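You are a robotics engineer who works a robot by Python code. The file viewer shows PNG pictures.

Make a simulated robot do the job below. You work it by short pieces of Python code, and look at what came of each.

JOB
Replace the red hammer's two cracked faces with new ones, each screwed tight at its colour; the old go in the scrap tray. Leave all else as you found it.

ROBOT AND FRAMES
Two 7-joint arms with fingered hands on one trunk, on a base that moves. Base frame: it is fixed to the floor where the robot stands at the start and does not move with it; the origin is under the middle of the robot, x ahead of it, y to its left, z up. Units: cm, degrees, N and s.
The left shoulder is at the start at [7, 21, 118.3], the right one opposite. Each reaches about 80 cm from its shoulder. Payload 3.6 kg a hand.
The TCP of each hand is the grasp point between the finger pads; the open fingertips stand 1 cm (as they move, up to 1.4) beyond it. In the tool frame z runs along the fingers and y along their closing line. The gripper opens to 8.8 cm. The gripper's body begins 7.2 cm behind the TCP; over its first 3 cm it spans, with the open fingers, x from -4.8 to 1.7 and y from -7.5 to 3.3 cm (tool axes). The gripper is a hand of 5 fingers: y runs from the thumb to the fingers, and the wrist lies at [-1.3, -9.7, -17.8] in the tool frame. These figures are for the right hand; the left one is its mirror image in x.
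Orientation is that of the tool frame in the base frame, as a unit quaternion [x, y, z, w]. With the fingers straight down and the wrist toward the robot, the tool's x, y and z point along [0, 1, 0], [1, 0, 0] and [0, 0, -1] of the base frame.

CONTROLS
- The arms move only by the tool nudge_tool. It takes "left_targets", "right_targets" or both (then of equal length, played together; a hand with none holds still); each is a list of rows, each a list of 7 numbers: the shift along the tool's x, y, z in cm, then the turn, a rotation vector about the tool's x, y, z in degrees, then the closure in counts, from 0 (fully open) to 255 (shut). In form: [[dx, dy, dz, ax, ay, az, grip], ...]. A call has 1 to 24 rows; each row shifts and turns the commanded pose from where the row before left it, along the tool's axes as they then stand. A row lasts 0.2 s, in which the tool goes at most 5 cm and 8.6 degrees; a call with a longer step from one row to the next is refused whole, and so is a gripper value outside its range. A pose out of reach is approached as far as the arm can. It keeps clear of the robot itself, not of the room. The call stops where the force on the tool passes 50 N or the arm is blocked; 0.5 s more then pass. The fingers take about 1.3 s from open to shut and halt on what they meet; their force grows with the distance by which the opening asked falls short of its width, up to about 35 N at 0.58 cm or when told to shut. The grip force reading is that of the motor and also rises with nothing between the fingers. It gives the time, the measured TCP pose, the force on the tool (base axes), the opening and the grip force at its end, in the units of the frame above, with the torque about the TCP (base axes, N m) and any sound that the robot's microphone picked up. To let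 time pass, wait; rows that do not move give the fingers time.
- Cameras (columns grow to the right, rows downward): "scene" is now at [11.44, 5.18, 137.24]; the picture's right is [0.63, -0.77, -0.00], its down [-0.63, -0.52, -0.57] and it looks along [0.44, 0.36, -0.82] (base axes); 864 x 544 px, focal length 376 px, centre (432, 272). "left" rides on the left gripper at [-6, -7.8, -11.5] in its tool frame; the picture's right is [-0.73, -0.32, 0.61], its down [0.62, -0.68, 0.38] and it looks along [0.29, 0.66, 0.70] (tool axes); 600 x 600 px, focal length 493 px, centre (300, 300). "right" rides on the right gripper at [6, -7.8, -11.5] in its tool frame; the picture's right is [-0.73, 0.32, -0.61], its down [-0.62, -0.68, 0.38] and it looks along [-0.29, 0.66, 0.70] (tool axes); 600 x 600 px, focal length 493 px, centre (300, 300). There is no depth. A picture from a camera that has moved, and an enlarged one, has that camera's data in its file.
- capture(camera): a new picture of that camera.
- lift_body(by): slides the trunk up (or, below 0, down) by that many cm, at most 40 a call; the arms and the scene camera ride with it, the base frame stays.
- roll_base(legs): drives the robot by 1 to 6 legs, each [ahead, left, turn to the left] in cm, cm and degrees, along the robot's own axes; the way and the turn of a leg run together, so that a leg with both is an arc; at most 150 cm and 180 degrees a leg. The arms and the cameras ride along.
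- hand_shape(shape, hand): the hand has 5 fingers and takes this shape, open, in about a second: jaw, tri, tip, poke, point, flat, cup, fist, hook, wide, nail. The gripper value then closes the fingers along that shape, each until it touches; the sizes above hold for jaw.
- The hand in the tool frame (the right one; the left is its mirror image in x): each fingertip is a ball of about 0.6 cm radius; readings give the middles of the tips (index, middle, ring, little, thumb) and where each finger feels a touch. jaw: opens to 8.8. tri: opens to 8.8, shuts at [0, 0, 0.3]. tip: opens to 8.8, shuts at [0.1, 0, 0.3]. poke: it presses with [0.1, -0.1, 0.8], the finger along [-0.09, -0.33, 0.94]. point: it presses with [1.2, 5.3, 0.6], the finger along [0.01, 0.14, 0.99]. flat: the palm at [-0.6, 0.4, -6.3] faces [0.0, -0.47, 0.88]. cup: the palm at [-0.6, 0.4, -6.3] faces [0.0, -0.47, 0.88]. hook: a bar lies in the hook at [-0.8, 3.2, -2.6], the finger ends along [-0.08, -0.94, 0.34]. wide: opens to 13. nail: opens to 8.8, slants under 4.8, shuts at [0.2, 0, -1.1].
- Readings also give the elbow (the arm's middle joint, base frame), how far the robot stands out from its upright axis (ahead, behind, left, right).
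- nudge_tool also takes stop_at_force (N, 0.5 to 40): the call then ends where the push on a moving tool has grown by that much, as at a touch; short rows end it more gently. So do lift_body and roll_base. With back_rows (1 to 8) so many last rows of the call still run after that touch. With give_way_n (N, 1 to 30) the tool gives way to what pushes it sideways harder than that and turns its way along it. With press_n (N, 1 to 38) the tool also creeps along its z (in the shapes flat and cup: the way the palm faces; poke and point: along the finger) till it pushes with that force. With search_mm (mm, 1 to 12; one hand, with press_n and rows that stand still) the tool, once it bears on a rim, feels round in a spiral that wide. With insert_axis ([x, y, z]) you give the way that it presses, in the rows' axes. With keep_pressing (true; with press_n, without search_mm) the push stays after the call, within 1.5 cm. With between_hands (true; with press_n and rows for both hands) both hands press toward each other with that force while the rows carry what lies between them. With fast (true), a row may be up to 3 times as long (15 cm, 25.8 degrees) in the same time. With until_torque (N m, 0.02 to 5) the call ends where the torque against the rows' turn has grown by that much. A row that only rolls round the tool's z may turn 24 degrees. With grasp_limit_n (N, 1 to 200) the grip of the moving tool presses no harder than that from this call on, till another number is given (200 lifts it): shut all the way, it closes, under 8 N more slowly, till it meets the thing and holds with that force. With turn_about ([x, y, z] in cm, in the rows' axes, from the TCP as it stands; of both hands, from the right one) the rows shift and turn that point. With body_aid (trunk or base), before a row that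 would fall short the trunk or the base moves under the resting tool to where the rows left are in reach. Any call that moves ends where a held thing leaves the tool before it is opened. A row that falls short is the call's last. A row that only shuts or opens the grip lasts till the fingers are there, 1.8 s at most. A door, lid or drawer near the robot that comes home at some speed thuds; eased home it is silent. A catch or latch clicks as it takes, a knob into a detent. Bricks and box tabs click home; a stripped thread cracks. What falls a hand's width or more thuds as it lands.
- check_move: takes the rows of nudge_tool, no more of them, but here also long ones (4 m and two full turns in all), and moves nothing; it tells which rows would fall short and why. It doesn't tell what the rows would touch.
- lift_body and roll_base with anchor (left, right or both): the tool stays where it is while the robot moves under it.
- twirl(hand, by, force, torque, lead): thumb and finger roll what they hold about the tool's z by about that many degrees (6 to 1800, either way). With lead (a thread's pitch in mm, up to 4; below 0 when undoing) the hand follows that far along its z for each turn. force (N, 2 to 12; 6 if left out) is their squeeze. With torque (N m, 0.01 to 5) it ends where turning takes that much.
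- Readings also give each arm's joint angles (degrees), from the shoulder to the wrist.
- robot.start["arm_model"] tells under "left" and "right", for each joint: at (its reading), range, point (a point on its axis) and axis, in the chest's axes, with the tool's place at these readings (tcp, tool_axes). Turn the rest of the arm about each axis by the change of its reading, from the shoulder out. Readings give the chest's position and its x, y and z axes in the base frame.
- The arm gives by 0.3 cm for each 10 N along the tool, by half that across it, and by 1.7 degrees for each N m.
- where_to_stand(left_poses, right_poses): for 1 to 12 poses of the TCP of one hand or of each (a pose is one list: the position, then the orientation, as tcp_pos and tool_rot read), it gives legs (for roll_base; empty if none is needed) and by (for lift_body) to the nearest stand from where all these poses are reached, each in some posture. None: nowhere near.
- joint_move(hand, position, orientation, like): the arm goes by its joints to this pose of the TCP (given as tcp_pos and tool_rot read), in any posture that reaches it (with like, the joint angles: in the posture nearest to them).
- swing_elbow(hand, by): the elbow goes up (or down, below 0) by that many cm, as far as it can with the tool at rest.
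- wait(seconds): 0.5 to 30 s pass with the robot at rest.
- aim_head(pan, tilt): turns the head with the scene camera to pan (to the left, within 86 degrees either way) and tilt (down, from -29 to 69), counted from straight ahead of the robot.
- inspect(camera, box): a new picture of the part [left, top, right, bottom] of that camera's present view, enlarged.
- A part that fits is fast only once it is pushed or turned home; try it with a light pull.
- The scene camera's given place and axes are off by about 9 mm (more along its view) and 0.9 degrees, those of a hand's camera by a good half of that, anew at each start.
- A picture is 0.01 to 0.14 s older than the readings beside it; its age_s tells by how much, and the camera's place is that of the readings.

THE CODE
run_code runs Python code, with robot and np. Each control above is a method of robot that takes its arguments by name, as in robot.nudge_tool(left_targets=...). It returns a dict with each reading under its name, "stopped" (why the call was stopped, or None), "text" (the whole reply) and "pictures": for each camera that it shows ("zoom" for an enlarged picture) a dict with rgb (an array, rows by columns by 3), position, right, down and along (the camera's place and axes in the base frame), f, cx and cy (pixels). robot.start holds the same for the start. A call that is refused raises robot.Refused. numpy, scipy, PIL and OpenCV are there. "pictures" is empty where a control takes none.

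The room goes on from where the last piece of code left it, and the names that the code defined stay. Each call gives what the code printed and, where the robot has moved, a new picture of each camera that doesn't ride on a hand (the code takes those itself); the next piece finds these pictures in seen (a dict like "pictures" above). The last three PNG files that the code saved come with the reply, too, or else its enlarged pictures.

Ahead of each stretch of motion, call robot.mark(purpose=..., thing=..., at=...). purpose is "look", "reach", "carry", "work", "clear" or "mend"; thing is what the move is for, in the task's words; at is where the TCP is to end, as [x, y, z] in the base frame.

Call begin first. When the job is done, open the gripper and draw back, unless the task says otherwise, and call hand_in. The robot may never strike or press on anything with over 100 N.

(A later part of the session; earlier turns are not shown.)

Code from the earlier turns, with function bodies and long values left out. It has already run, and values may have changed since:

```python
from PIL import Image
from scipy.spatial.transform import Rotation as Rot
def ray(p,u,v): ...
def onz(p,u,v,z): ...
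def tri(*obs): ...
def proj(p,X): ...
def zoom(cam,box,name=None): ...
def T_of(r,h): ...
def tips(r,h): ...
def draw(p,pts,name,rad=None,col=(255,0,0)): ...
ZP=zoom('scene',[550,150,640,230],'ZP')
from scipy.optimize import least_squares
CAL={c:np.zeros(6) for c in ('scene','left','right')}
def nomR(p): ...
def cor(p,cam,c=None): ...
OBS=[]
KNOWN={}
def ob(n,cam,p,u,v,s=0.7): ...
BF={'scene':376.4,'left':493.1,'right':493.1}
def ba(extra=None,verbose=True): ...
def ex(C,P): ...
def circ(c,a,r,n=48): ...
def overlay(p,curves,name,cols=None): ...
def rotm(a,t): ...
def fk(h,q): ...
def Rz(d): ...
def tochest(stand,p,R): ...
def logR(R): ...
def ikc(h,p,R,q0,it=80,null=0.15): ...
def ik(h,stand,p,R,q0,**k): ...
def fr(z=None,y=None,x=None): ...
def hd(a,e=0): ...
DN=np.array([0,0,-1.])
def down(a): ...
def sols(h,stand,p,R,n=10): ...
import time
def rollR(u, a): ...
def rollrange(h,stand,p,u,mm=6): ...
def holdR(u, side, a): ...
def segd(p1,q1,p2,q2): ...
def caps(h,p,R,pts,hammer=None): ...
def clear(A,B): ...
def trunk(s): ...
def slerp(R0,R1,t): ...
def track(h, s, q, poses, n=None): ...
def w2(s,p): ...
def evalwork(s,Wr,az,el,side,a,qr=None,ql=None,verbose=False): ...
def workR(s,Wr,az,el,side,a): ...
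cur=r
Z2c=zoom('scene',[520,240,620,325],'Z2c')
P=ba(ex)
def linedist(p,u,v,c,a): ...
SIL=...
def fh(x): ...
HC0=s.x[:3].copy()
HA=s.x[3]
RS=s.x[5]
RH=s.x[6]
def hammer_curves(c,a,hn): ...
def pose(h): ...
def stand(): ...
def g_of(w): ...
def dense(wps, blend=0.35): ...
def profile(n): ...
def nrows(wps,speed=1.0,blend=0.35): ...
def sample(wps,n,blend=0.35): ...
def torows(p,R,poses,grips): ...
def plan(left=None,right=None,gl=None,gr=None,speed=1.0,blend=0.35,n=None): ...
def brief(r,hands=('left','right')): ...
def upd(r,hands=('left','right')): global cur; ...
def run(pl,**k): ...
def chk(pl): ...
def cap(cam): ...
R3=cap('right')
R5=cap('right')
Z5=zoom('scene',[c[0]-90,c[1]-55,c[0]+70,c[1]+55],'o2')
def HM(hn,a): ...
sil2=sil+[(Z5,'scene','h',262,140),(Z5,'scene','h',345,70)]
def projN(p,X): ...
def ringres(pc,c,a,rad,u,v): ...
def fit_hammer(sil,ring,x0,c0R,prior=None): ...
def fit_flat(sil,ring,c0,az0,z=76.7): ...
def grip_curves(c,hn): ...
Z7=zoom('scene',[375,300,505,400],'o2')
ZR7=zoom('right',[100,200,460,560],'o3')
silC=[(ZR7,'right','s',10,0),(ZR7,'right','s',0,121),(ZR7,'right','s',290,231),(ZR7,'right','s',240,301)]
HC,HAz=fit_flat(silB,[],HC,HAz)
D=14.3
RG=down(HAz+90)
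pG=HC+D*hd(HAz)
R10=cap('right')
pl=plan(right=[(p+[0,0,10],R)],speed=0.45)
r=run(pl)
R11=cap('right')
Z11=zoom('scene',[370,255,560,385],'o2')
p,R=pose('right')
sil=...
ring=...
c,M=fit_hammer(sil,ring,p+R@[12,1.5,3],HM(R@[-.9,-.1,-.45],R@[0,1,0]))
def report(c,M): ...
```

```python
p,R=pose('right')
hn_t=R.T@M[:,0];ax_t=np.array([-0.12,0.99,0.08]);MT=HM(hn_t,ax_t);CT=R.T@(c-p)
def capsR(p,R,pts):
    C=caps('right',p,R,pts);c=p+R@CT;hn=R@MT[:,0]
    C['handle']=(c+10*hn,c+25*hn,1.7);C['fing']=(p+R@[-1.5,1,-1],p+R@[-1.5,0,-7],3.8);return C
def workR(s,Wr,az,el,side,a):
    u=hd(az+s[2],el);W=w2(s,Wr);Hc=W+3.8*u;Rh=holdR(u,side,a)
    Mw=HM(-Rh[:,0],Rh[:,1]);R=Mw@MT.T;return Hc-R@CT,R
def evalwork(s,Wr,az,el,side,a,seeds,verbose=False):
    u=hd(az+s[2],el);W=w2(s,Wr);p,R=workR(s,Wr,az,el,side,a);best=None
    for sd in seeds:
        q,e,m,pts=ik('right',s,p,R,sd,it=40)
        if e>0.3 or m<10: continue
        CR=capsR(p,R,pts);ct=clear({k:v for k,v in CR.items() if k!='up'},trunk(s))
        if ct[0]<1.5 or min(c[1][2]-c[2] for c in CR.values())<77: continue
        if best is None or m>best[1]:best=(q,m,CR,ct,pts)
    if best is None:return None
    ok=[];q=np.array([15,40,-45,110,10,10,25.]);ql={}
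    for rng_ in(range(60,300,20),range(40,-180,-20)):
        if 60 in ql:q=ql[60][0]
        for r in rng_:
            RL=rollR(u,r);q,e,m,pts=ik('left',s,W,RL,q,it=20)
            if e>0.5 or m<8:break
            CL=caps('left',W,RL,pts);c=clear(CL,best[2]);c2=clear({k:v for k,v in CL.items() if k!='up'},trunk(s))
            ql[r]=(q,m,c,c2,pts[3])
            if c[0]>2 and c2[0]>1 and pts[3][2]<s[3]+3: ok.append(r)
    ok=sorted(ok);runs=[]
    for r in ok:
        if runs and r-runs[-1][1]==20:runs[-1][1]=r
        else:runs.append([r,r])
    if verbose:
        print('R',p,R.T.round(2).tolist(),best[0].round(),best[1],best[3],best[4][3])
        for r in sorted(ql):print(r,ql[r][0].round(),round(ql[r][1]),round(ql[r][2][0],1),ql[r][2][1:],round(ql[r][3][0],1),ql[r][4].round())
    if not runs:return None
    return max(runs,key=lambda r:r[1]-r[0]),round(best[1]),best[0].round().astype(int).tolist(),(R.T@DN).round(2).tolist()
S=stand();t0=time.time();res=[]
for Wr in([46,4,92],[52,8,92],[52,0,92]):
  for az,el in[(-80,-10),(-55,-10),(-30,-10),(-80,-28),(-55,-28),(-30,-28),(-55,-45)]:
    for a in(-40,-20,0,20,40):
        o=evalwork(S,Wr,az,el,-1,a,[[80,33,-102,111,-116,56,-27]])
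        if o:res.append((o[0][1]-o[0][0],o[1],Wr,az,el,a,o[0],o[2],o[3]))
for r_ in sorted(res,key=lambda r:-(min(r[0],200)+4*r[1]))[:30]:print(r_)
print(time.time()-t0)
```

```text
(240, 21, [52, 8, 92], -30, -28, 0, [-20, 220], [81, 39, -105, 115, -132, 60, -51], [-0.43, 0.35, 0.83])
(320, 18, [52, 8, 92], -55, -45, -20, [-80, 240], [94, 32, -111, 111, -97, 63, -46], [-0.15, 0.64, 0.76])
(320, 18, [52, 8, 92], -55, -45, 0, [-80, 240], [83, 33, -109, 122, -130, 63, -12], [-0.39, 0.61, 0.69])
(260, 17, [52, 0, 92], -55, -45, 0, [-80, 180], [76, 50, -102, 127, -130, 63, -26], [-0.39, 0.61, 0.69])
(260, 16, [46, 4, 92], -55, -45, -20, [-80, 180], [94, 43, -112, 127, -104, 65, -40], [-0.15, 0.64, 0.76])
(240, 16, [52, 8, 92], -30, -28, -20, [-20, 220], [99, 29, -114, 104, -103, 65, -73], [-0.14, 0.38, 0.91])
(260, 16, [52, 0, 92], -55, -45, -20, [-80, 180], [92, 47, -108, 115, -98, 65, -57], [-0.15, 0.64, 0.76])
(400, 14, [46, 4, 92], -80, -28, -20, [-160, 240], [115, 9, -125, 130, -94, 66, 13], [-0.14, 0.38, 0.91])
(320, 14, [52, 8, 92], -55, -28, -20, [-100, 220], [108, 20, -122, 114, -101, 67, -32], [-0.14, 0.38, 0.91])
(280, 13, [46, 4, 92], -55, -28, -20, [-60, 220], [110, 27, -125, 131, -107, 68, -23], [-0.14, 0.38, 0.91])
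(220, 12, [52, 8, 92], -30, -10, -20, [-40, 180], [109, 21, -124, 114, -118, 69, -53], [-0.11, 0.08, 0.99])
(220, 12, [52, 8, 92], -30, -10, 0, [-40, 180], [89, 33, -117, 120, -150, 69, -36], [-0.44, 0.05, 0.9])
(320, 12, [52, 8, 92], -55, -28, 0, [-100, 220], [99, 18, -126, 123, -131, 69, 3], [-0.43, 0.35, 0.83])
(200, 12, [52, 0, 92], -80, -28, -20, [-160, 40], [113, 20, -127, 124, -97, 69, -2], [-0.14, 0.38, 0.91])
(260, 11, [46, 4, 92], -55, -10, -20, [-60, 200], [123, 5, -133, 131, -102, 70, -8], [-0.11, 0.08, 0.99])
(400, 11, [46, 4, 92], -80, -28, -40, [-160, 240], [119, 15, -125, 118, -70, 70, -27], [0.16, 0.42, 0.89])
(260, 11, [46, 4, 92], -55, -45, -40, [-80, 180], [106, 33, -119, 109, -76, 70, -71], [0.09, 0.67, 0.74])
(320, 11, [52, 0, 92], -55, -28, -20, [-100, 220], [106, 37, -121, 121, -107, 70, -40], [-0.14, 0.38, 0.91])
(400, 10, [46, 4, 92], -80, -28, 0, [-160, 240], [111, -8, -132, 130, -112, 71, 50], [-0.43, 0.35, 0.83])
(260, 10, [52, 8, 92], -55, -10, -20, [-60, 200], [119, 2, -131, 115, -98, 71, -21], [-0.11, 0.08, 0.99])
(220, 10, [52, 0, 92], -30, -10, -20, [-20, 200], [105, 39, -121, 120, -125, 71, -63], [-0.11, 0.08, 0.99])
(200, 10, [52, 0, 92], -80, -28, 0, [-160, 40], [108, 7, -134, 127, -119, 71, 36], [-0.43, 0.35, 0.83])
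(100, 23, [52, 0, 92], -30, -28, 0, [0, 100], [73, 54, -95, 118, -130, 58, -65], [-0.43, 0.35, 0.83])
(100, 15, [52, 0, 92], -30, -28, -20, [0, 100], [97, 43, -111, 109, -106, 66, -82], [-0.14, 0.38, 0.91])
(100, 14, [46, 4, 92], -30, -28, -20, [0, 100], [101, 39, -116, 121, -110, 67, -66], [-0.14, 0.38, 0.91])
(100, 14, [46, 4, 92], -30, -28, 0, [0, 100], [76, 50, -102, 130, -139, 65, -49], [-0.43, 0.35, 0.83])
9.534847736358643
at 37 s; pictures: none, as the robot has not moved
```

```python
WY=([54,7,94],-42,-32,-1,-5)
print(evalwork(S,*WY,[[80,33,-102,111,-116,56,-27]],verbose=True))
pW,RW=workR(S,*WY);uY=hd(WY[1]+S[2],WY[2]);WpY=w2(S,WY[0])
RLw=rollR(uY,70)
pl0,Rl0=pose('left');p,R=pose('right')
wr=[(p+[0,-1,10],slerp(R,RW,0.12)),((p+pW)/2+[0,0,9],slerp(R,RW,0.6)),(pW,RW)]
wl=[(WpY-20*uY+[0,0,0],slerp(Rl0,RLw,0.7)),(WpY-9*uY,RLw)]
pl=plan(left=wl,right=wr,speed=0.8);chk(pl)
n=len(pl['right_targets'])
for (pp,RR),(pq,RQ) in list(zip(sample([(p,R)]+wr,n),sample([(pl0,Rl0)]+wl,n)))[::2]:
    cc=pp+RR@CT;print('head',cc.round(),'black',(cc+5.2*RR@MT[:,1]).round(),'tail',(cc+25*RR@MT[:,0]).round(),'g',(RR.T@DN).round(1),'L',pq.round())
```

```text
R [62.3  18.48 90.77] [[-0.27, 0.89, 0.36], [0.8, 0.41, -0.43], [-0.53, 0.17, -0.83]] [  92.   35. -110.  116. -120.   64.  -41.] 17.351744696379384 (np.float64(23.530683060252677), 'fore', 't2') [ 85.24  -7.91 118.46]
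-100 [  6.  -4. -20. 120. -20. -71.  94.] 10 3.8 ('cam', 'cam') 2.6 [27. -2. 88.]
-80 [  3.   2. -20. 120. -19. -55.  82.] 24 4.0 ('cam', 'cam') 3.6 [24. -3. 88.]
-60 [ -1.   2. -16. 118.  -9. -37.  57.] 25 6.1 ('cam', 'cam') 2.8 [23. -4. 88.]
-40 [ -0.  10. -16. 115.   7. -24.  36.] 29 9.1 ('cam', 'cam') 7.0 [19. -2. 88.]
-20 [  6.  26. -26. 111.  15. -11.  29.] 33 11.2 ('hand', 'handle') 15.2 [13.  4. 91.]
0 [ 18.  40. -40. 107.  14.   2.  28.] 37 11.7 ('hand', 'handle') 21.5 [10. 10. 96.]
20 [ 33.  48. -56. 102.   6.  13.  30.] 42 12.0 ('hand', 'handle') 25.6 [  9.  15. 101.]
40 [ 47.  51. -70.  98.  -6.  22.  32.] 46 12.1 ('hand', 'handle') 28.2 [  9.  18. 104.]
60 [ 58.  51. -80.  95. -18.  29.  33.] 49 11.8 ('hand', 'cam') 29.7 [ 10.  20. 108.]
80 [ 66.  50. -84.  93. -34.  36.  35.] 45 11.1 ('hand', 'cam') 30.3 [ 11.  21. 110.]
100 [ 71.  48. -85.  93. -50.  43.  36.] 38 10.4 ('hand', 'cam') 30.5 [ 13.  22. 111.]
120 [ 75.  46. -87.  95. -65.  49.  35.] 32 9.5 ('hand', 'cam') 30.4 [ 14.  23. 113.]
140 [ 80.  44. -91.  98. -78.  53.  33.] 28 8.8 ('hand', 'cam') 30.0 [ 15.  23. 114.]
160 [ 85.  42. -96. 102. -91.  57.  31.] 24 8.1 ('hand', 'cam') 29.1 [ 16.  24. 116.]
180 [  90.   39. -102.  107. -104.   60.   30.] 21 7.4 ('hand', 'cam') 27.7 [ 18.  24. 118.]
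200 [  94.   36. -109.  111. -118.   63.   29.] 18 6.6 ('hand', 'cam') 25.8 [ 19.  24. 119.]
220 [  96.   33. -115.  115. -133.   67.   27.] 14 6.3 ('hand', 'cam') 23.6 [ 21.  24. 120.]
240 [  98.   30. -123.  118. -148.   72.   24.] 9 5.5 ('cam', 'cam') 21.4 [ 22.  24. 121.]
([-100, 240], 17, [92, 35, -110, 116, -120, 64, -41], [-0.36, 0.43, 0.83])
21 rows: every row is in reach
left fingertips at the last pose, as now bent (base frame): [[50.6, 22.8, 99.8], [51.2, 23.4, 100.8], [51.4, 24.1, 102.1], [50.5, 24.4, 103.9], [45.5, 31.0, 97.4]]
right fingertips at the last pose, as now bent (base frame): [[62.1, 18.9, 90.6], [61.9, 17.2, 91.1], [62.7, 16.2, 90.2], [63.8, 14.9, 90.4], [62.5, 18.3, 90.8]]
head [55. 19. 84.] black [55. 24. 83.] tail [78. 20. 95.] g [-0.  0.  1.] L [19. 28. 91.]
head [55. 19. 89.] black [56. 24. 88.] tail [78. 19. 99.] g [-0.  0.  1.] L [22. 27. 93.]
head [55. 20. 93.] black [56. 26. 93.] tail [ 78.  17. 102.] g [-0.1  0.   1. ] L [25. 27. 95.]
head [55. 22. 95.] black [56. 27. 94.] tail [ 78.  16. 102.] g [-0.2  0.1  1. ] L [28. 26. 97.]
head [55. 24. 96.] black [57. 29. 95.] tail [ 77.  15. 102.] g [-0.2  0.1  1. ] L [31. 25. 99.]
head [55. 26. 97.] black [58. 30. 96.] tail [ 76.  14. 102.] g [-0.3  0.2  1. ] L [ 34.  25. 101.]
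head [55. 28. 97.] black [59. 31. 95.] tail [ 75.  12. 101.] g [-0.3  0.2  0.9] L [ 37.  24. 103.]
head [56. 29. 96.] black [60. 32. 94.] tail [73. 11. 99.] g [-0.3  0.3  0.9] L [ 41.  24. 103.]
head [57. 30. 95.] black [61. 32. 92.] tail [71. 10. 97.] g [-0.4  0.3  0.9] L [ 44.  25. 102.]
head [58. 31. 93.] black [62. 33. 90.] tail [70.  9. 95.] g [-0.4  0.4  0.8] L [ 47.  26. 100.]
head [58. 31. 92.] black [62. 33. 89.] tail [69.  8. 94.] g [-0.4  0.4  0.8] L [48. 27. 99.]
at 37 s; pictures: scene
```

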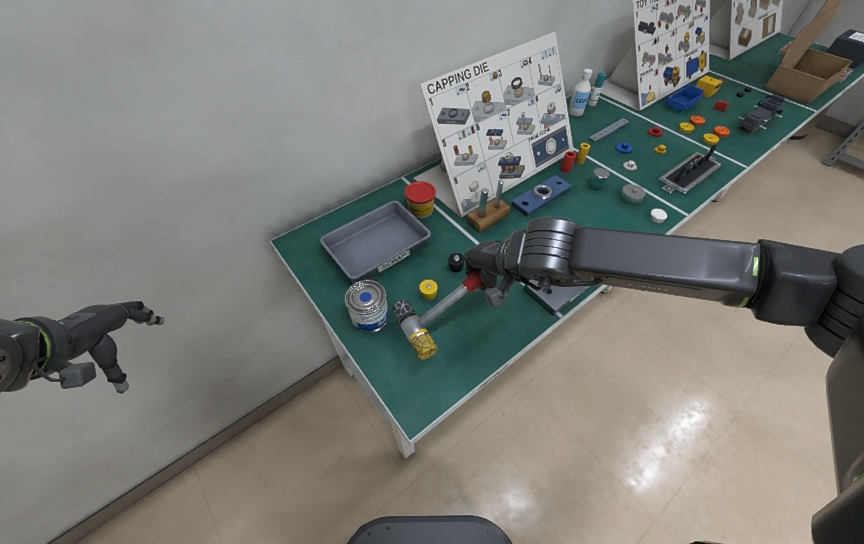

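```python
robot.mark(purpose='reach',thing='cracked yellow face',at=WpY.round(1).tolist())
r=upd(robot.hand_shape(shape='tip',hand='left'),['left']);print(r['left_fingertips'])
pl=plan(left=wl,right=wr,speed=0.8,gl=g_of(5.6))
r=run(pl);print(r['left_fingertips'],r['right_fingertips'])
def look(X,name='o2',w=70):
    s=cor(cap('scene'),'scene');u,v=proj(s,X);return zoom('scene',[u-w,v-w*0.63,u+w,v+w*0.63],name)
p,R=pose('right')
La=cap('left');Ra=cap('right');Za=look(p+R@CT+[0,-2,2],None,80)
def show(c,M,pics):
    for i,(pp,cam) in enumerate(pics): overlay(cor(pp,cam),hammer_curves(c,M[:,1],M[:,0])+grip_curves(c,M[:,0])[:1],'o%d'%(i+1))
show(p+R@CT,R@MT,[(La,'left'),(Za,'scene'),(Ra,'right')])
```

```text
t 37.8 stopped None
  left [18.28, 28.2, 90.77] [0.227, 0.974, -0.002, 0.001] F [0.7, -0.3, -0.4] T [-0.01, -0.01, 0.02] gap 8.59 ff 0.1 q [-31.2, 47.1, 34.2, 132.5, 51.1, -73.6, 12.9]
  > right_touch: [[0.82, 1.36, -2.98], -, -, [-4.09, 1.0, -5.56], [0.1, -1.21, -2.94]]
[[-0.06, 4.85, 0.21], [0.91, -0.31, -3.54], [2.13, -0.75, -4.28], [3.11, -0.72, -4.7], [-0.03, -4.93, 0.12]]
t 43.4 stopped None
  left [48.03, 27.01, 98.9] [0.816, 0.312, 0.486, -0.01] F [0.0, 0.3, 0.0] T [-0.03, 0.03, 0.01] gap 5.98 ff 0.0 q [19.6, 44.6, -18.4, 111.4, 108.9, -58.3, -110.4]
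  right [62.09, 18.37, 90.72] [0.535, 0.793, -0.084, -0.28] F [-0.3, 0.1, -5.1] T [-0.22, -0.01, -0.01] gap 0.02 ff 34.7 q [83.2, 37.8, -99.7, 117.0, -122.8, 70.7, -45.0]
  > right_touch: [[0.83, 1.26, -3.0], -, -, [-4.06, 0.83, -5.65], [0.09, -1.2, -2.96]]
  > left joints allow a turn about the tool's z of: [190.0, -140.0]
  > right joints allow a turn about the tool's z of: [270.0, -180.0]
[[0.02, 3.3, 0.38], [0.83, -0.3, -3.93], [2.07, -0.6, -4.6], [3.01, -0.66, -5.29], [0.01, -3.35, 0.28]] [[0.48, 0.14, 0.19], [-0.72, -0.92, -0.34], [-2.2, -0.35, -0.18], [-3.55, -0.05, -1.2], [-0.14, 0.07, -0.19]]
at 43 s; pictures: scene, o1.png, o2.png, o3.png
```

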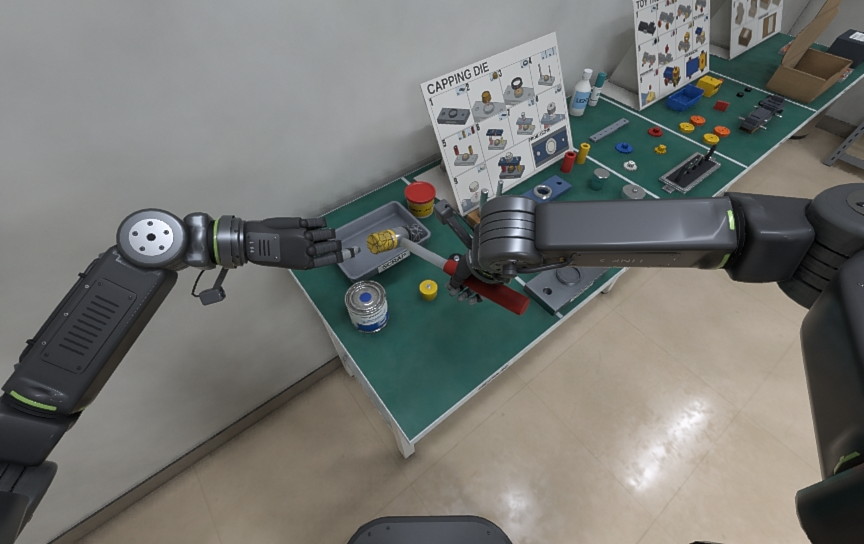

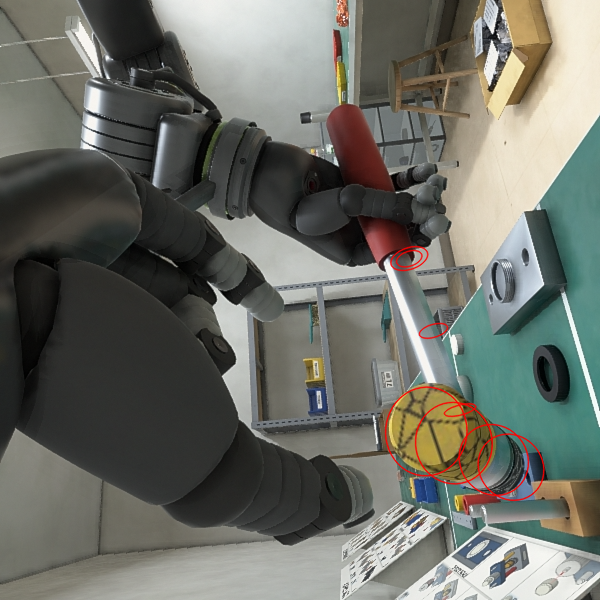

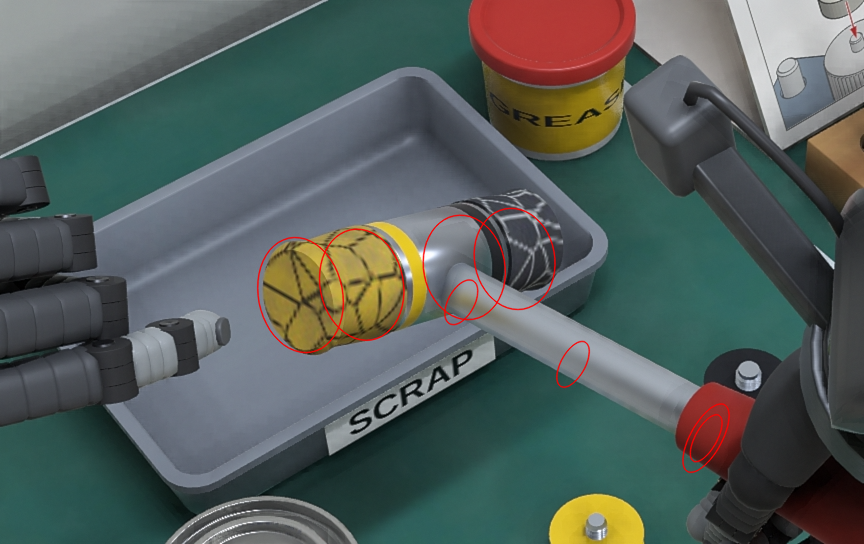

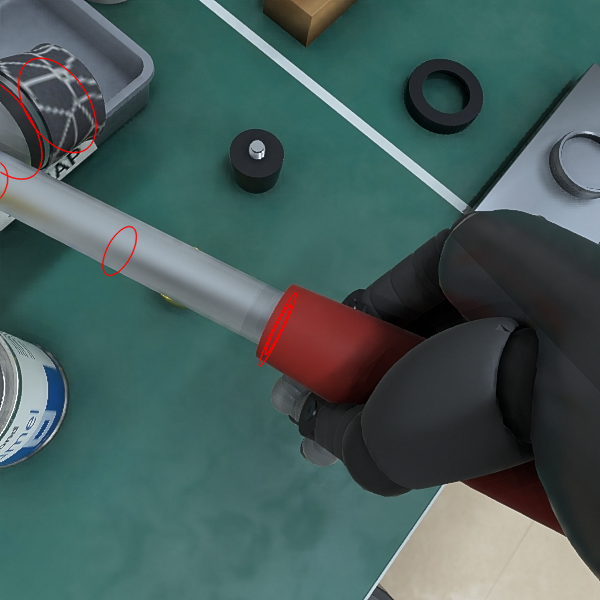

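```python
ZLa=zoom('left',[340,220,600,520],'o1')
ZSa=look(p+R@CT+[0,-1.5,0],'o2',55)
ZRa=zoom('right',[0,20,330,350],'o3')
```

```text
at 43 s; pictures: o1.png, o2.png, o3.png
```

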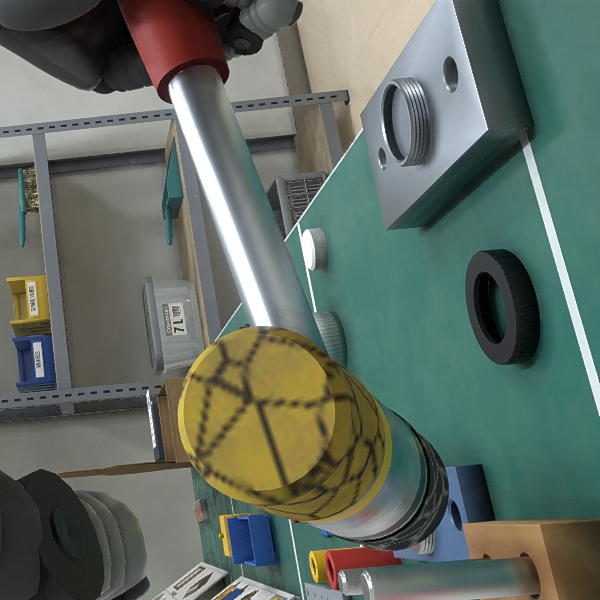

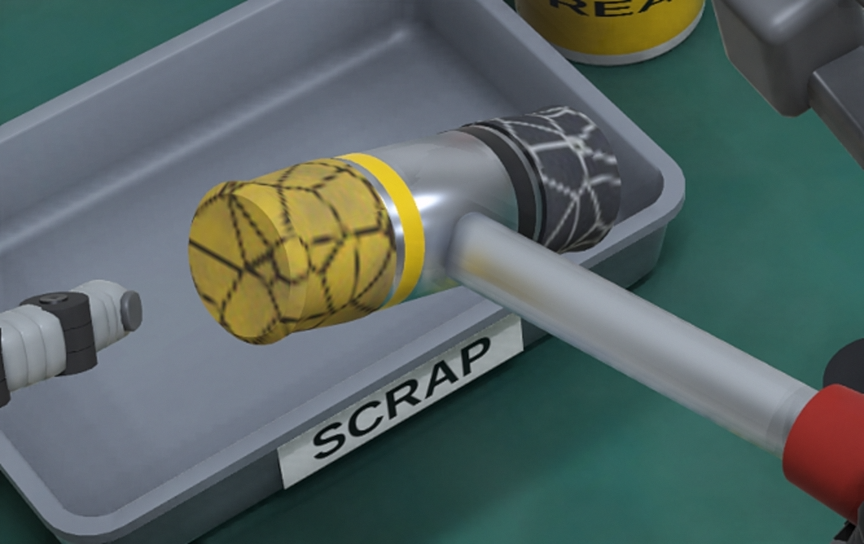

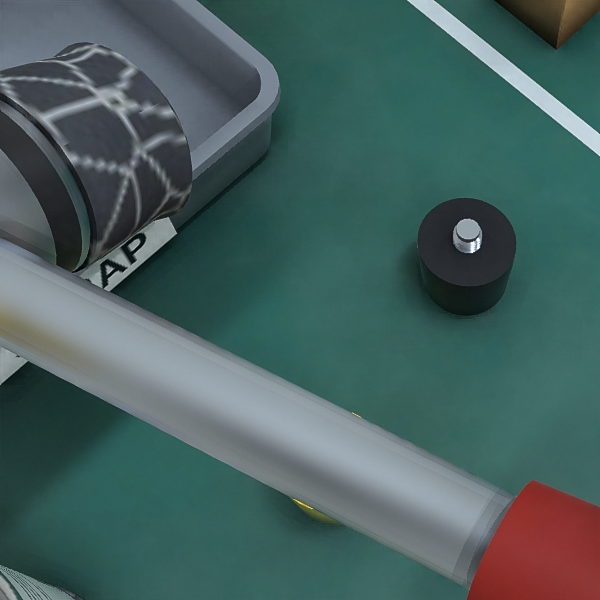

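```python
for n,lst in dict(pl2=[('scene',ZP,222,349),('scene',Z2c,148,279),('left',ZLa,487,124)],pl3=[('scene',ZP,349,69),('left',ZLa,386,229)],pl4=[('scene',ZP,563,130),('scene',Z2c,688,176),('left',ZLa,361,111)],
    ph1=[('scene',ZP,354,345),('scene',Z2c,292,323),('left',ZLa,451,74)],ph2=[('scene',ZP,440,133),('scene',Z2c,545,133),('left',ZLa,382,158)],
    btip=[('right',ZRa,468,231)],btop=[('right',ZRa,466,242)],crackF=[('left',ZLa,249,398),('scene',ZSa,243,268)]).items():
    for o in lst: ob(n,*o)
tl=tips(cur,'left');KNOWN['liF']=(tl[0],0.12);ob('liF','scene',ZSa,108,310,1.0);ob('liF','left',La,266,305,2.5)
SN={}
SN['A']=dict(c=HC0,M=HM(hd(HA),hd(HA+90)),flat=True,sil=[(p_,'scene',k,u,v) for p_,k,u,v in SIL]+[(R3,'right','s',172,312),(R3,'right','s',340,444),(R3,'right','s',142,355),(R3,'right','s',295,466),(R3,'right','h',60,255),(R3,'right','h',185,292)],ring=[])
SN['B']=dict(c=np.array([57.85,18.5,92.3]),M=HM([.79,-.12,-.6],[-.06,.96,-.27]),sil=sil2[:10],ring=[(R5,'right','h','-L',RH,400,165),(Z5,'scene','h','-L',RH,395,200),(Z5,'scene','h','L',RH,318,117),(R5,'right','s','G',RS,397,557)])
SN['C']=dict(c=np.array([53.68,15.5,76.7]),M=HM(hd(14),hd(104)),flat=True,sil=[(Z7,'scene','h',222,343),(Z7,'scene','h',298,277),(Z7,'scene','h',282,414),(Z7,'scene','h',358,340),(Z7,'scene','s',317,292),(Z7,'scene','s',351,328),(Z7,'scene','s',522,132),(Z7,'scene','s',556,165)]+silC,ring=[(ZR7,'right','s','G',RS,283,274)])
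SN['F']=dict(c=p+R@CT,M=R@MT,sil=[(ZLa,'left','s',168,88),(ZLa,'left','s',216,70),(ZLa,'left','s',248,320),(ZLa,'left','s',318,335),(ZLa,'left','h',400,415),(ZLa,'left','h',335,535),
    (ZSa,'scene','h',345,154),(ZSa,'scene','h',450,131),(ZSa,'scene','h',398,304),(ZSa,'scene','h',455,288),(ZSa,'scene','s',520,236),(ZSa,'scene','s',810,386),(ZSa,'scene','s',490,300),(ZSa,'scene','s',780,455),
    (ZRa,'right','s',80,276),(ZRa,'right','s',510,495),(ZRa,'right','s',10,350),(ZRa,'right','s',465,587)],
    ring=[(ZSa,'scene','h','-L',RH,395,240),(ZSa,'scene','h','L',RH,543,205),(ZSa,'scene','h','-L',RH,360,175),(ZRa,'right','h','L',RH,88,210),(ZRa,'right','h','L',RH,20,105),(ZLa,'left','h','-L',RH,391,445),(ZLa,'left','s','G',RS,196,66),(ZSa,'scene','s','G',1.1,783,455)])
DIM=np.array([0.76,1.69,2.5,11.3])
def ba2(verbose=True):
    global RS,RH,DIM
    names=sorted({o[0] for o in OBS});cams=['scene','left','right'];sn=list(SN)
    X0=[KNOWN[n][0] if n in KNOWN else (P[n] if n in P else tri(*[(cor(o[2],o[1]),o[3],o[4]) for o in OBS if o[0]==n])[0]) for n in names]
    x0=np.concatenate([np.concatenate([CAL[c] for c in cams]),DIM,np.zeros(6*len(sn)),np.ravel(X0)]);o0=22+6*len(sn)
    def f(x,lab=None):
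        C={c:x[6*i:6*i+6] for i,c in enumerate(cams)};PP={n:x[o0+3*i:o0+3+3*i] for i,n in enumerate(names)};r=[];cache={}
        def cc(p,cam):
            k=(cam,p['f'],p['cx'],p['cy'],tuple(p['position']))
            if k not in cache:cache[k]=cor(p,cam,C[cam])
            return cache[k]
        def add(v,l):
            v=np.atleast_1d(v);r.extend(v)
            if lab is not None:lab.extend([l]*len(v))
        for n,cam,p,u,v,s in OBS:add((proj(cc(p,cam),PP[n])-[u,v])*BF[cam]/p['f']/s,(n,cam))
        for c in cams:add(C[c]/((1 if c=='scene' else .6)*np.array([.6,.6,.9,.7,.7,.7])),c)
        for n in names:
            if n in KNOWN:add((PP[n]-KNOWN[n][0])/KNOWN[n][1],n)
        add(ex(C,PP),'ex');add((PP['tp1'][2]-74.97)/.08,'table')
        rs,rh,L,G=x[18:22]
        for i,k in enumerate(sn):
            s=SN[k];d=x[22+6*i:28+6*i];c=s['c']+d[:3];M=Rot.from_rotvec(d[3:]/10).as_matrix()@s['M']
            for j,(p,cam,part,u,v) in enumerate(s['sil']):add((linedist(cc(p,cam),u,v,c,M[:,1] if part=='h' else M[:,0])-(rh if part=='h' else rs))/.06,(k,cam,j))
            for j,(p,cam,part,t,rad,u,v) in enumerate(s['ring']):
                t={'L':L,'-L':-L,'G':G}.get(t,t);a=M[:,1] if part=='h' else M[:,0];add(ringres(cc(p,cam),c+t*a,a,rad,u,v)/.08,(k,cam,'ring',j))
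            if s.get('flat'):add([(c[2]-76.72)/.08,M[2,1]/.01,(M[2,0]+.008)/.01],(k,'flat'))
        return np.array(r)
    def jac(x):
        f0=f(x);return np.column_stack([(f(x+e)-f0)/1e-3 for e in np.eye(len(x))*1e-3])
    s=least_squares(f,x0,jac,loss='soft_l1',f_scale=2,max_nfev=12)
    for i,c in enumerate(cams):CAL[c]=s.x[6*i:6*i+6]
    DIM=s.x[18:22];RS,RH=DIM[:2]
    for i,k in enumerate(sn):
        d=s.x[22+6*i:28+6*i];SN[k]['c']=SN[k]['c']+d[:3];SN[k]['M']=Rot.from_rotvec(d[3:]/10).as_matrix()@SN[k]['M']
    P.update({n:s.x[o0+3*i:o0+3+3*i] for i,n in enumerate(names)})
    lab=[];rr=f(s.x,lab);print(CAL,DIM,'cost',s.cost);print([(l,round(v,1)) for l,v in zip(lab,rr) if abs(v)>1.8])
t0=time.time();ba2();print(time.time()-t0)
c,M=SN['F']['c'],SN['F']['M'];report(c,M);print(P['btop'],P['ytop'],P['crackF'],M.T@(P['crackF']-c))
show(c,M,[(ZLa,'left'),(ZSa,'scene'),(ZRa,'right')])
```

```text
{'scene': array([ 1.18, -0.32, -1.41,  0.65,  0.1 ,  0.69]), 'left': array([ 0.17,  0.47,  0.85, -0.18,  0.24,  0.36]), 'right': array([-0.5 , -0.35, -0.24,  0.18,  0.69, -0.03])} [ 0.76  1.68  2.36 11.19] cost 36.079941482614586
[('scene', np.float64(2.0)), (('A', 'scene', 1), np.float64(-2.6)), (('A', 'scene', 3), np.float64(-2.2)), (('A', 'scene', 8), np.float64(2.2)), (('A', 'scene', 10), np.float64(3.5)), (('A', 'scene', 17), np.float64(-2.1)), (('A', 'flat'), np.float64(-2.1)), (('B', 'right', 4), np.float64(-2.9)), (('B', 'right', 5), np.float64(2.0)), (('B', 'scene', 6), np.float64(-2.5)), (('B', 'scene', 7), np.float64(3.5)), (('B', 'scene', 8), np.float64(-2.4)), (('B', 'scene', 'ring', 1), np.float64(3.0)), (('B', 'right', 'ring', 3), np.float64(4.2)), (('C', 'scene', 0), np.float64(-2.5)), (('C', 'scene', 2), np.float64(-1.8)), (('C', 'flat'), np.float64(1.8)),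 (('F', 'left', 0), np.float64(-10.9)), (('F', 'left', 1), np.float64(9.8)), (('F', 'left', 2), np.float64(-4.6)), (('F', 'left', 3), np.float64(3.4)), (('F', 'left', 4), np.float64(4.2)), (('F', 'left', 5), np.float64(-2.1)), (('F', 'scene', 7), np.float64(-3.4)), (('F', 'scene', 10), np.float64(-4.8)), (('F', 'scene', 11), np.float64(-4.9)), (('F', 'scene', 12), np.float64(4.4)), (('F', 'scene', 13), np.float64(4.1)), (('F', 'right', 14), np.float64(-2.8)), (('F', 'right', 16), np.float64(2.4)), (('F', 'scene', 'ring', 1), np.float64(-4.1)), (('F', 'right', 'ring', 3), np.float64(-2.5)), (('F', 'right', 'ring', 4), np.float64(-3.0))]
17.708786725997925
head [58.19 30.84 92.02] in tool [12.68  1.47  3.08] | handle [ 0.39 -0.91  0.13] in tool [-0.88 -0.12 -0.47] | axis [ 0.85  0.3  -0.44] in tool [-0.11  0.99 -0.04]
[71.26 31.97 77.77] [62.89 28.23 77.77] [53.78 28.92 94.53] [ 0.34 -5.41  0.11]
at 43 s; pictures: o1.png, o2.png, o3.png
```

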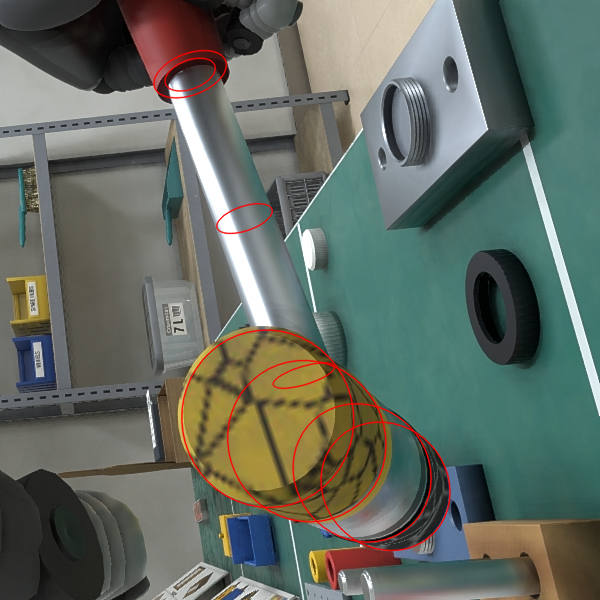

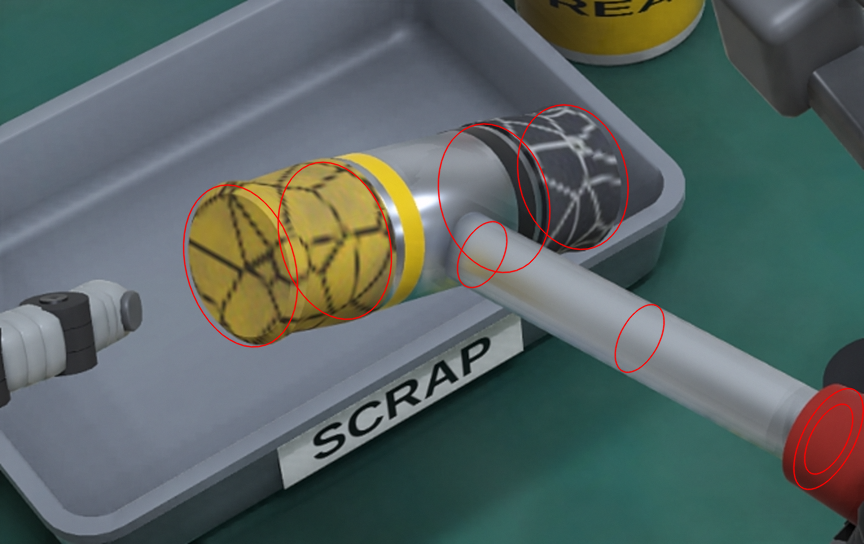

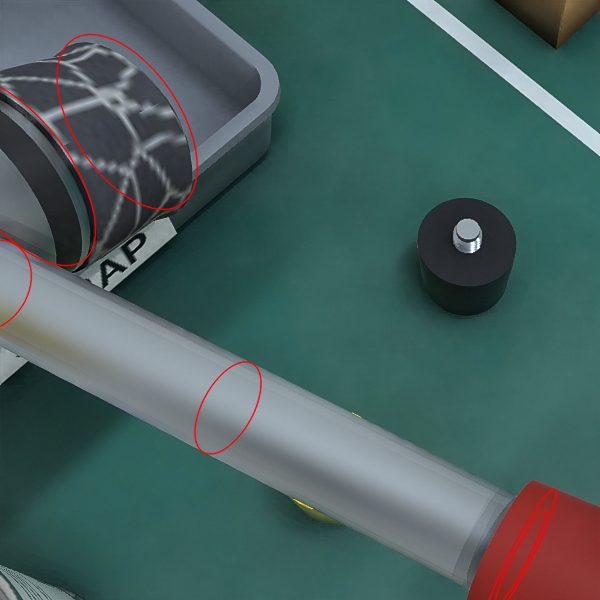

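```python
pl_,Rl=pose('left')
u=M[:,1];RLg=fr(z=u,y=Rl[:,1]);Wg=c-3.95*u
robot.mark(purpose='reach',thing='cracked yellow face',at=Wg.round(1).tolist())
r=run(plan(left=[(Wg-4.5*u,RLg),(Wg,RLg)],speed=0.5,gl=g_of(5.0)));print(r['left_fingertips'],Wg)
Lb=cap('left');Zb_=look(c-2*u,None,50)
def show2(c,M,pics,hand='left',ts=(-5.0,-3.7,-2.4,2.4,5.0)):
    for i,(pp,cam) in enumerate(pics):
        q=cor(pp,cam);cv=[circ(c+t*M[:,1],M[:,1],RH) for t in ts];k=len(cv)
        cv+=[circ(t,t-q['position'],0.6) for t in tips(cur,hand)[[0,4]]]
        overlay(q,cv,'o%d'%(i+1),[(255,0,0)]*k+[(0,255,255)]*2)
show2(c,M,[(Lb,'left'),(Zb_,'scene')])
```

```text
t 45.0 stopped None
  left [54.89, 29.54, 93.61] [0.796, 0.293, 0.53, 0.007] F [-0.6, 0.1, 0.3] T [0.0, 0.01, 0.01] gap 4.87 ff 0.1 q [24.8, 29.9, -23.9, 92.9, 108.0, -60.4, -126.8]
  > right_touch: [[0.85, 1.3, -3.01], -, -, [-4.17, 0.9, -5.71], [0.13, -1.21, -2.94]]
  > left joints allow a turn about the tool's z of: [220.0, -180.0]
[[0.03, 3.09, 0.25], [0.83, -0.3, -3.93], [2.07, -0.6, -4.6], [3.15, -0.7, -5.16], [-0.07, -3.25, 0.15]] [54.84 29.64 93.75]
at 45 s; pictures: scene, o1.png, o2.png
```

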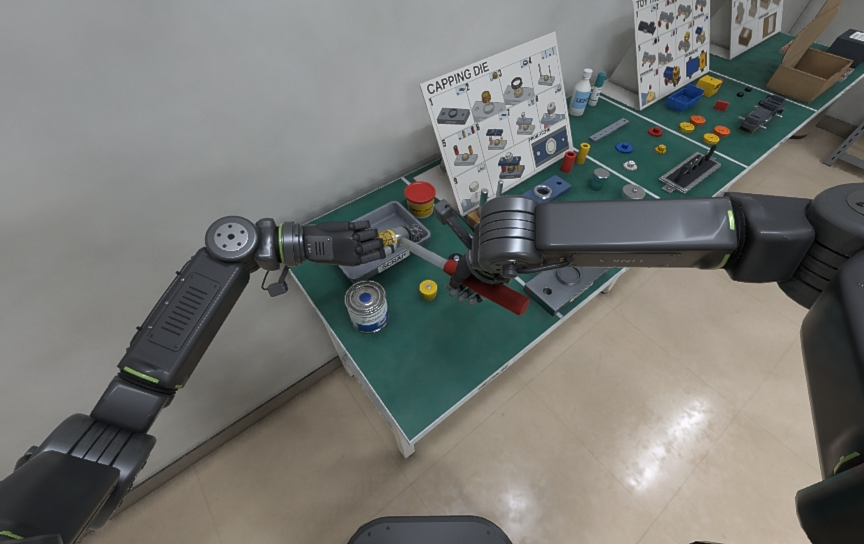

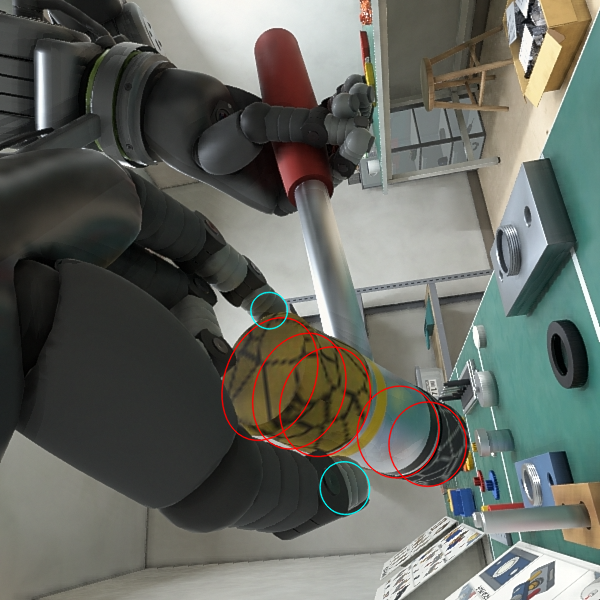

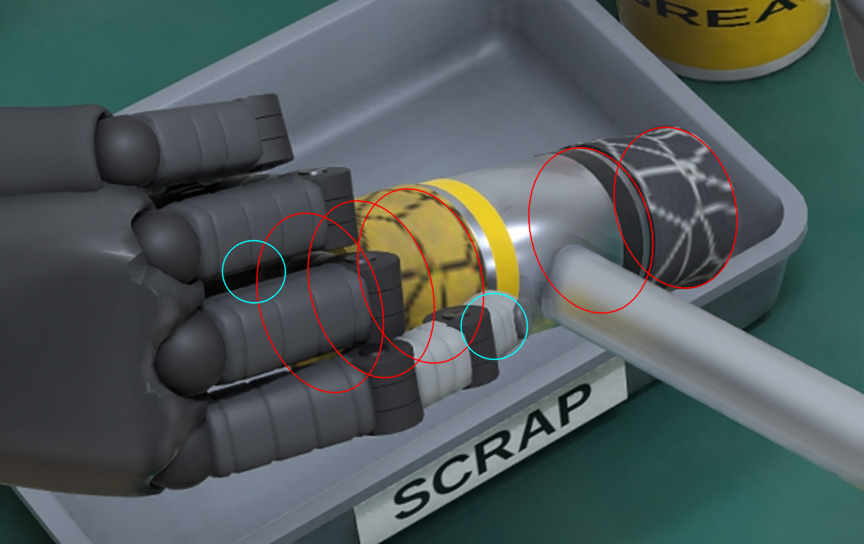

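```python
def tz(r,h='left'):
    p_,R_=T_of(r,h);return round(float(R_[:,2]@r[h+'_ft_torque']),3)
robot.mark(purpose='work',thing='cracked yellow face',at=Wg.round(1).tolist())
r=run({'left_targets':[[0.13,0,0,0,0,0,g_of(4.2)],[0,0,0,0,0,0,255]]},grasp_limit_n=20);print(r['left_fingertips'],tz(r),r['right_force'])
r=run({'left_targets':[[0,0,0,0,0,-3,255]]*8},until_torque=0.15);print(r['left_fingertips'],tz(r),r['right_force'])
Lb=cap('left');Zb_=look(c-2*u,None,50);show2(c,M,[(Lb,'left'),(Zb_,'scene')])
```

```text
t 47.0 stopped None
  left [54.83, 29.66, 93.8] [0.796, 0.295, 0.529, 0.008] F [0.5, 0.9, 0.2] T [-0.09, -0.06, 0.05] gap 2.66 ff 19.3 q [24.9, 29.9, -23.8, 92.9, 108.0, -60.4, -126.5]
  > left_touch: [[-0.27, 1.67, 0.36], -, -, -, [-0.13, -1.71, 0.27]]
  > right_touch: [[0.81, 1.37, -3.01], -, -, [-4.16, 0.81, -5.59], [0.15, -1.19, -3.0]]
  > left joints allow a turn about the tool's z of: [220.0, -180.0]
[[-0.29, 1.89, 0.43], [0.73, -0.27, -4.6], [2.11, -0.59, -5.17], [2.96, -0.54, -5.56], [-0.11, -2.07, 0.19]] -0.116 [0.5, -0.5, -6.0]
t 48.5 stopped stopped in row 5 (left hand): the torque grew by the amount asked; the commanded pose is now the measured one
  left [54.87, 29.7, 93.79] [0.765, 0.367, 0.526, 0.055] F [-0.5, 2.5, 0.5] T [0.07, 0.0, -0.08] gap 2.7 ff 20.2 q [21.5, 28.5, -21.4, 93.5, 110.5, -56.4, -121.6]
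  > left_touch: [[-0.41, 1.65, 0.39], -, -, -, [-0.14, -1.77, 0.24]]
  > right_touch: [[0.78, 1.31, -3.0], -, -, [-4.1, 0.9, -5.52], [0.12, -1.15, -2.98]]
  > left joints allow a turn about the tool's z of: [230.0, -150.0]
  > stopped in row 5 (left hand): the torque grew by the amount asked; the commanded pose is now the measured one
[[-0.6, 1.87, 0.39], [0.76, -0.23, -4.93], [2.23, -0.32, -5.51], [3.03, -0.57, -5.89], [-0.1, -2.07, 0.25]] 0.094 [0.9, -2.1, -5.3]
at 49 s; pictures: scene, o1.png, o2.png
```

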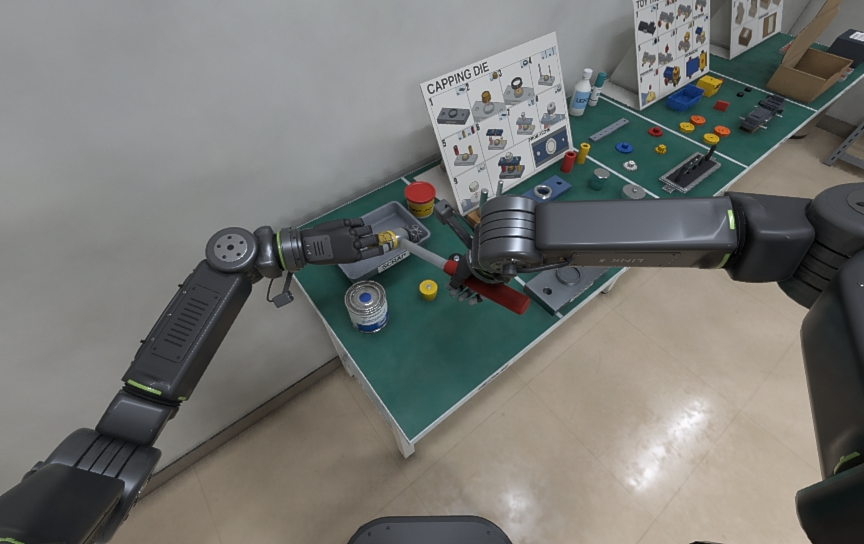

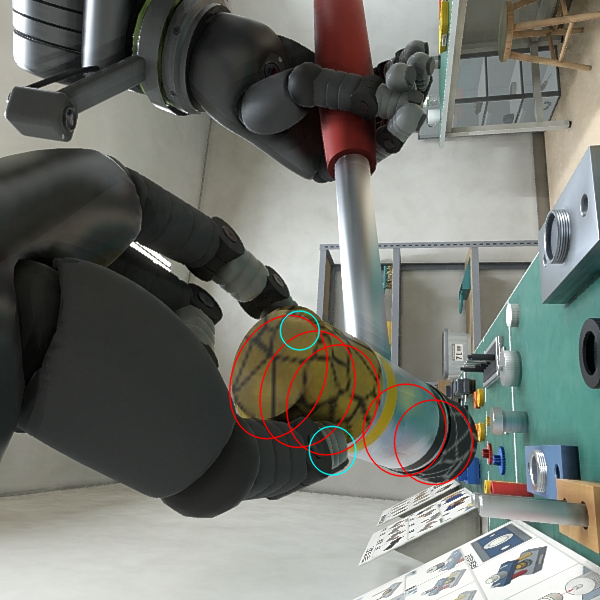

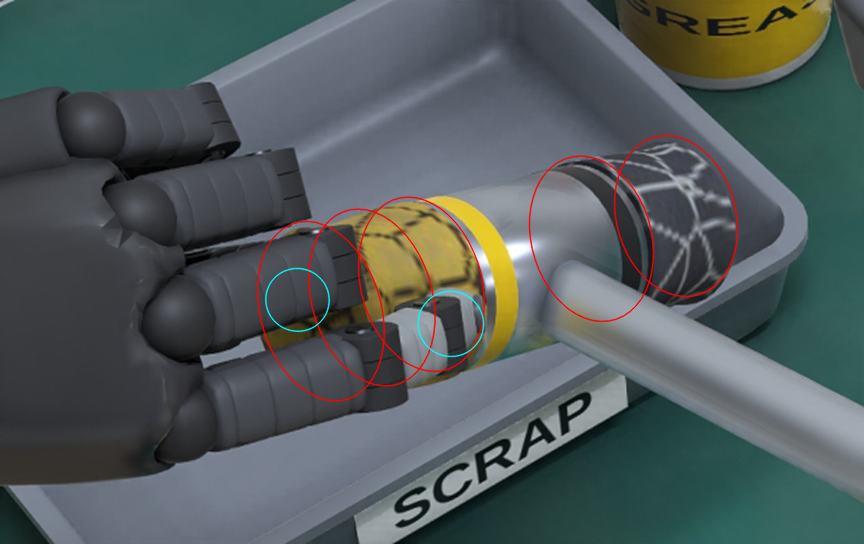

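```python
r=run({'left_targets':[[0,0,0,0,0,-3,255]]*8},until_torque=0.12,grasp_limit_n=28);print(r['left_fingertips'],tz(r),r['right_force'])
Lb=cap('left');Zb_=look(c-2*u,None,50);show2(c,M,[(Lb,'left'),(Zb_,'scene')])
```

```text
t 49.3 stopped stopped in row 2 (left hand): the torque grew by the amount asked; the commanded pose is now the measured one
  left [54.9, 29.67, 93.68] [0.766, 0.364, 0.526, 0.055] F [0.1, -0.4, -0.7] T [0.28, 0.1, -0.12] gap 2.38 ff 27.6 q [21.7, 28.5, -21.5, 93.3, 110.4, -56.8, -121.7]
  > left_touch: [[-0.11, 1.61, 0.32], -, -, -, [0.08, -1.8, 0.19]]
  > right_touch: [[0.76, 1.27, -3.01], -, -, [-4.0, 0.85, -5.65], [0.16, -1.19, -3.0]]
  > left joints allow a turn about the tool's z of: [230.0, -150.0]
  > stopped in row 2 (left hand): the torque grew by the amount asked; the commanded pose is now the measured one
[[-0.01, 1.89, 0.27], [0.76, -0.23, -4.93], [2.23, -0.32, -5.51], [3.03, -0.57, -5.89], [0.07, -2.08, 0.22]] 0.32 [0.9, 1.1, -2.7]
at 49 s; pictures: scene, o1.png, o2.png
```

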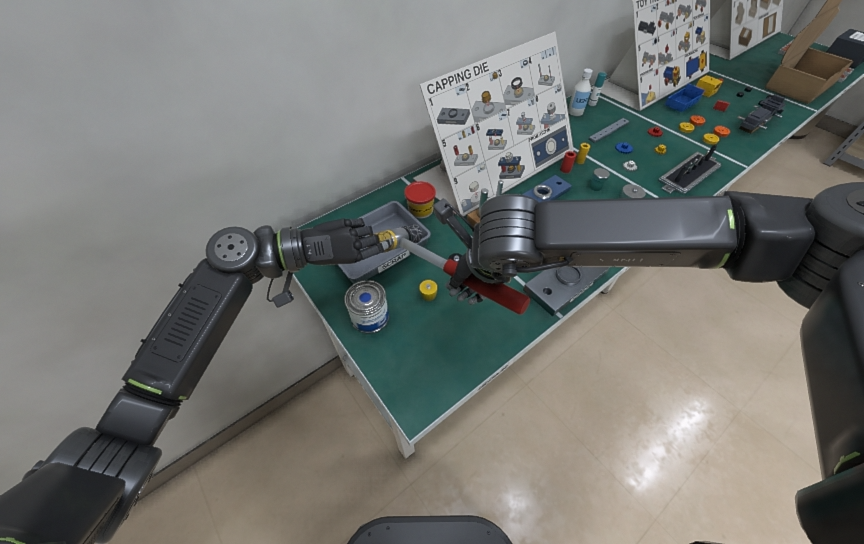

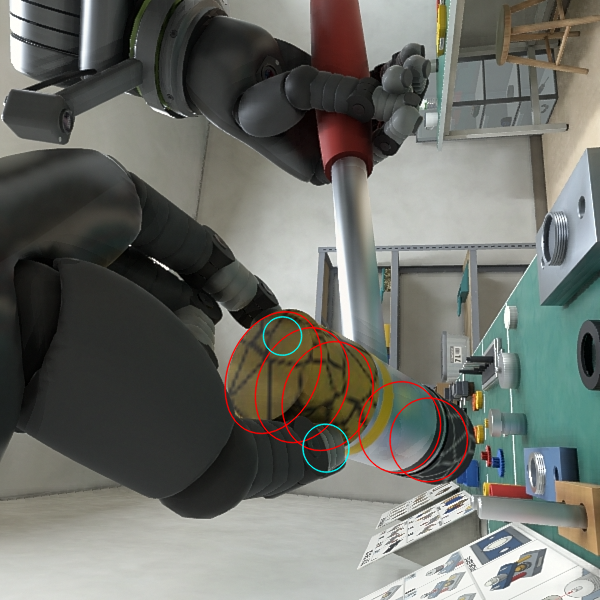

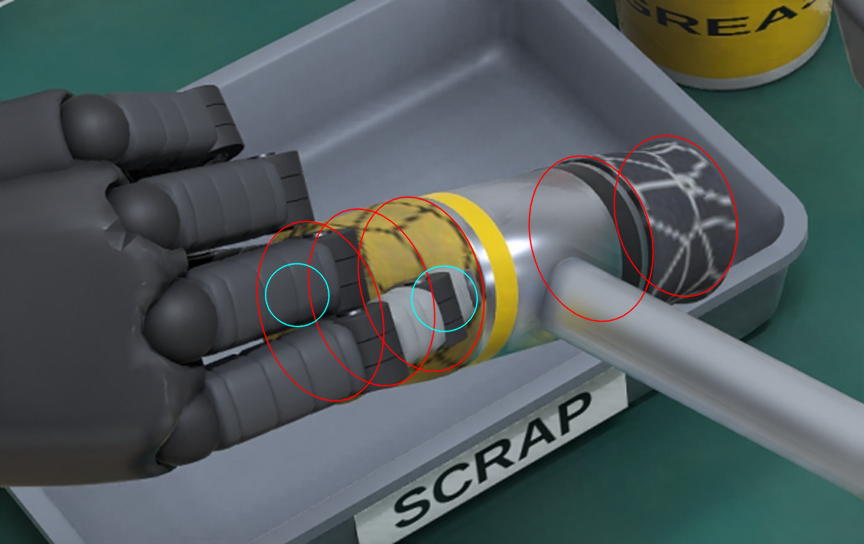

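```python
r=run({'left_targets':[[0,0,0,0,0,-4,255]]*5},until_torque=0.2);print(r['left_fingertips'],tz(r),r['right_force'])
Lb=cap('left');Zb_=look(c-2*u,None,50);show2(c,M,[(Lb,'left'),(Zb_,'scene')])
```

```text
t 50.9 stopped None
  left [54.79, 29.8, 93.98] [0.689, 0.496, 0.507, 0.149] F [-1.5, 4.0, 0.9] T [0.02, -0.08, 0.0] gap 2.33 ff 28.3 q [15.4, 25.6, -17.7, 95.5, 114.0, -47.7, -111.4]
  > left_touch: [[0.02, 1.51, 0.3], -, -, -, [-0.98, -1.69, 0.21]]
  > right_touch: [[0.77, 1.35, -3.05], -, -, [-4.11, 1.0, -5.54], [0.1, -1.2, -2.94]]
  > left joints allow a turn about the tool's z of: [250.0, -130.0]
[[-0.03, 1.8, 0.3], [0.76, -0.23, -4.93], [2.23, -0.32, -5.51], [3.03, -0.57, -5.89], [-1.16, -2.12, 0.16]] -0.007 [1.2, -4.2, -5.4]
at 51 s; pictures: scene, o1.png, o2.png
```

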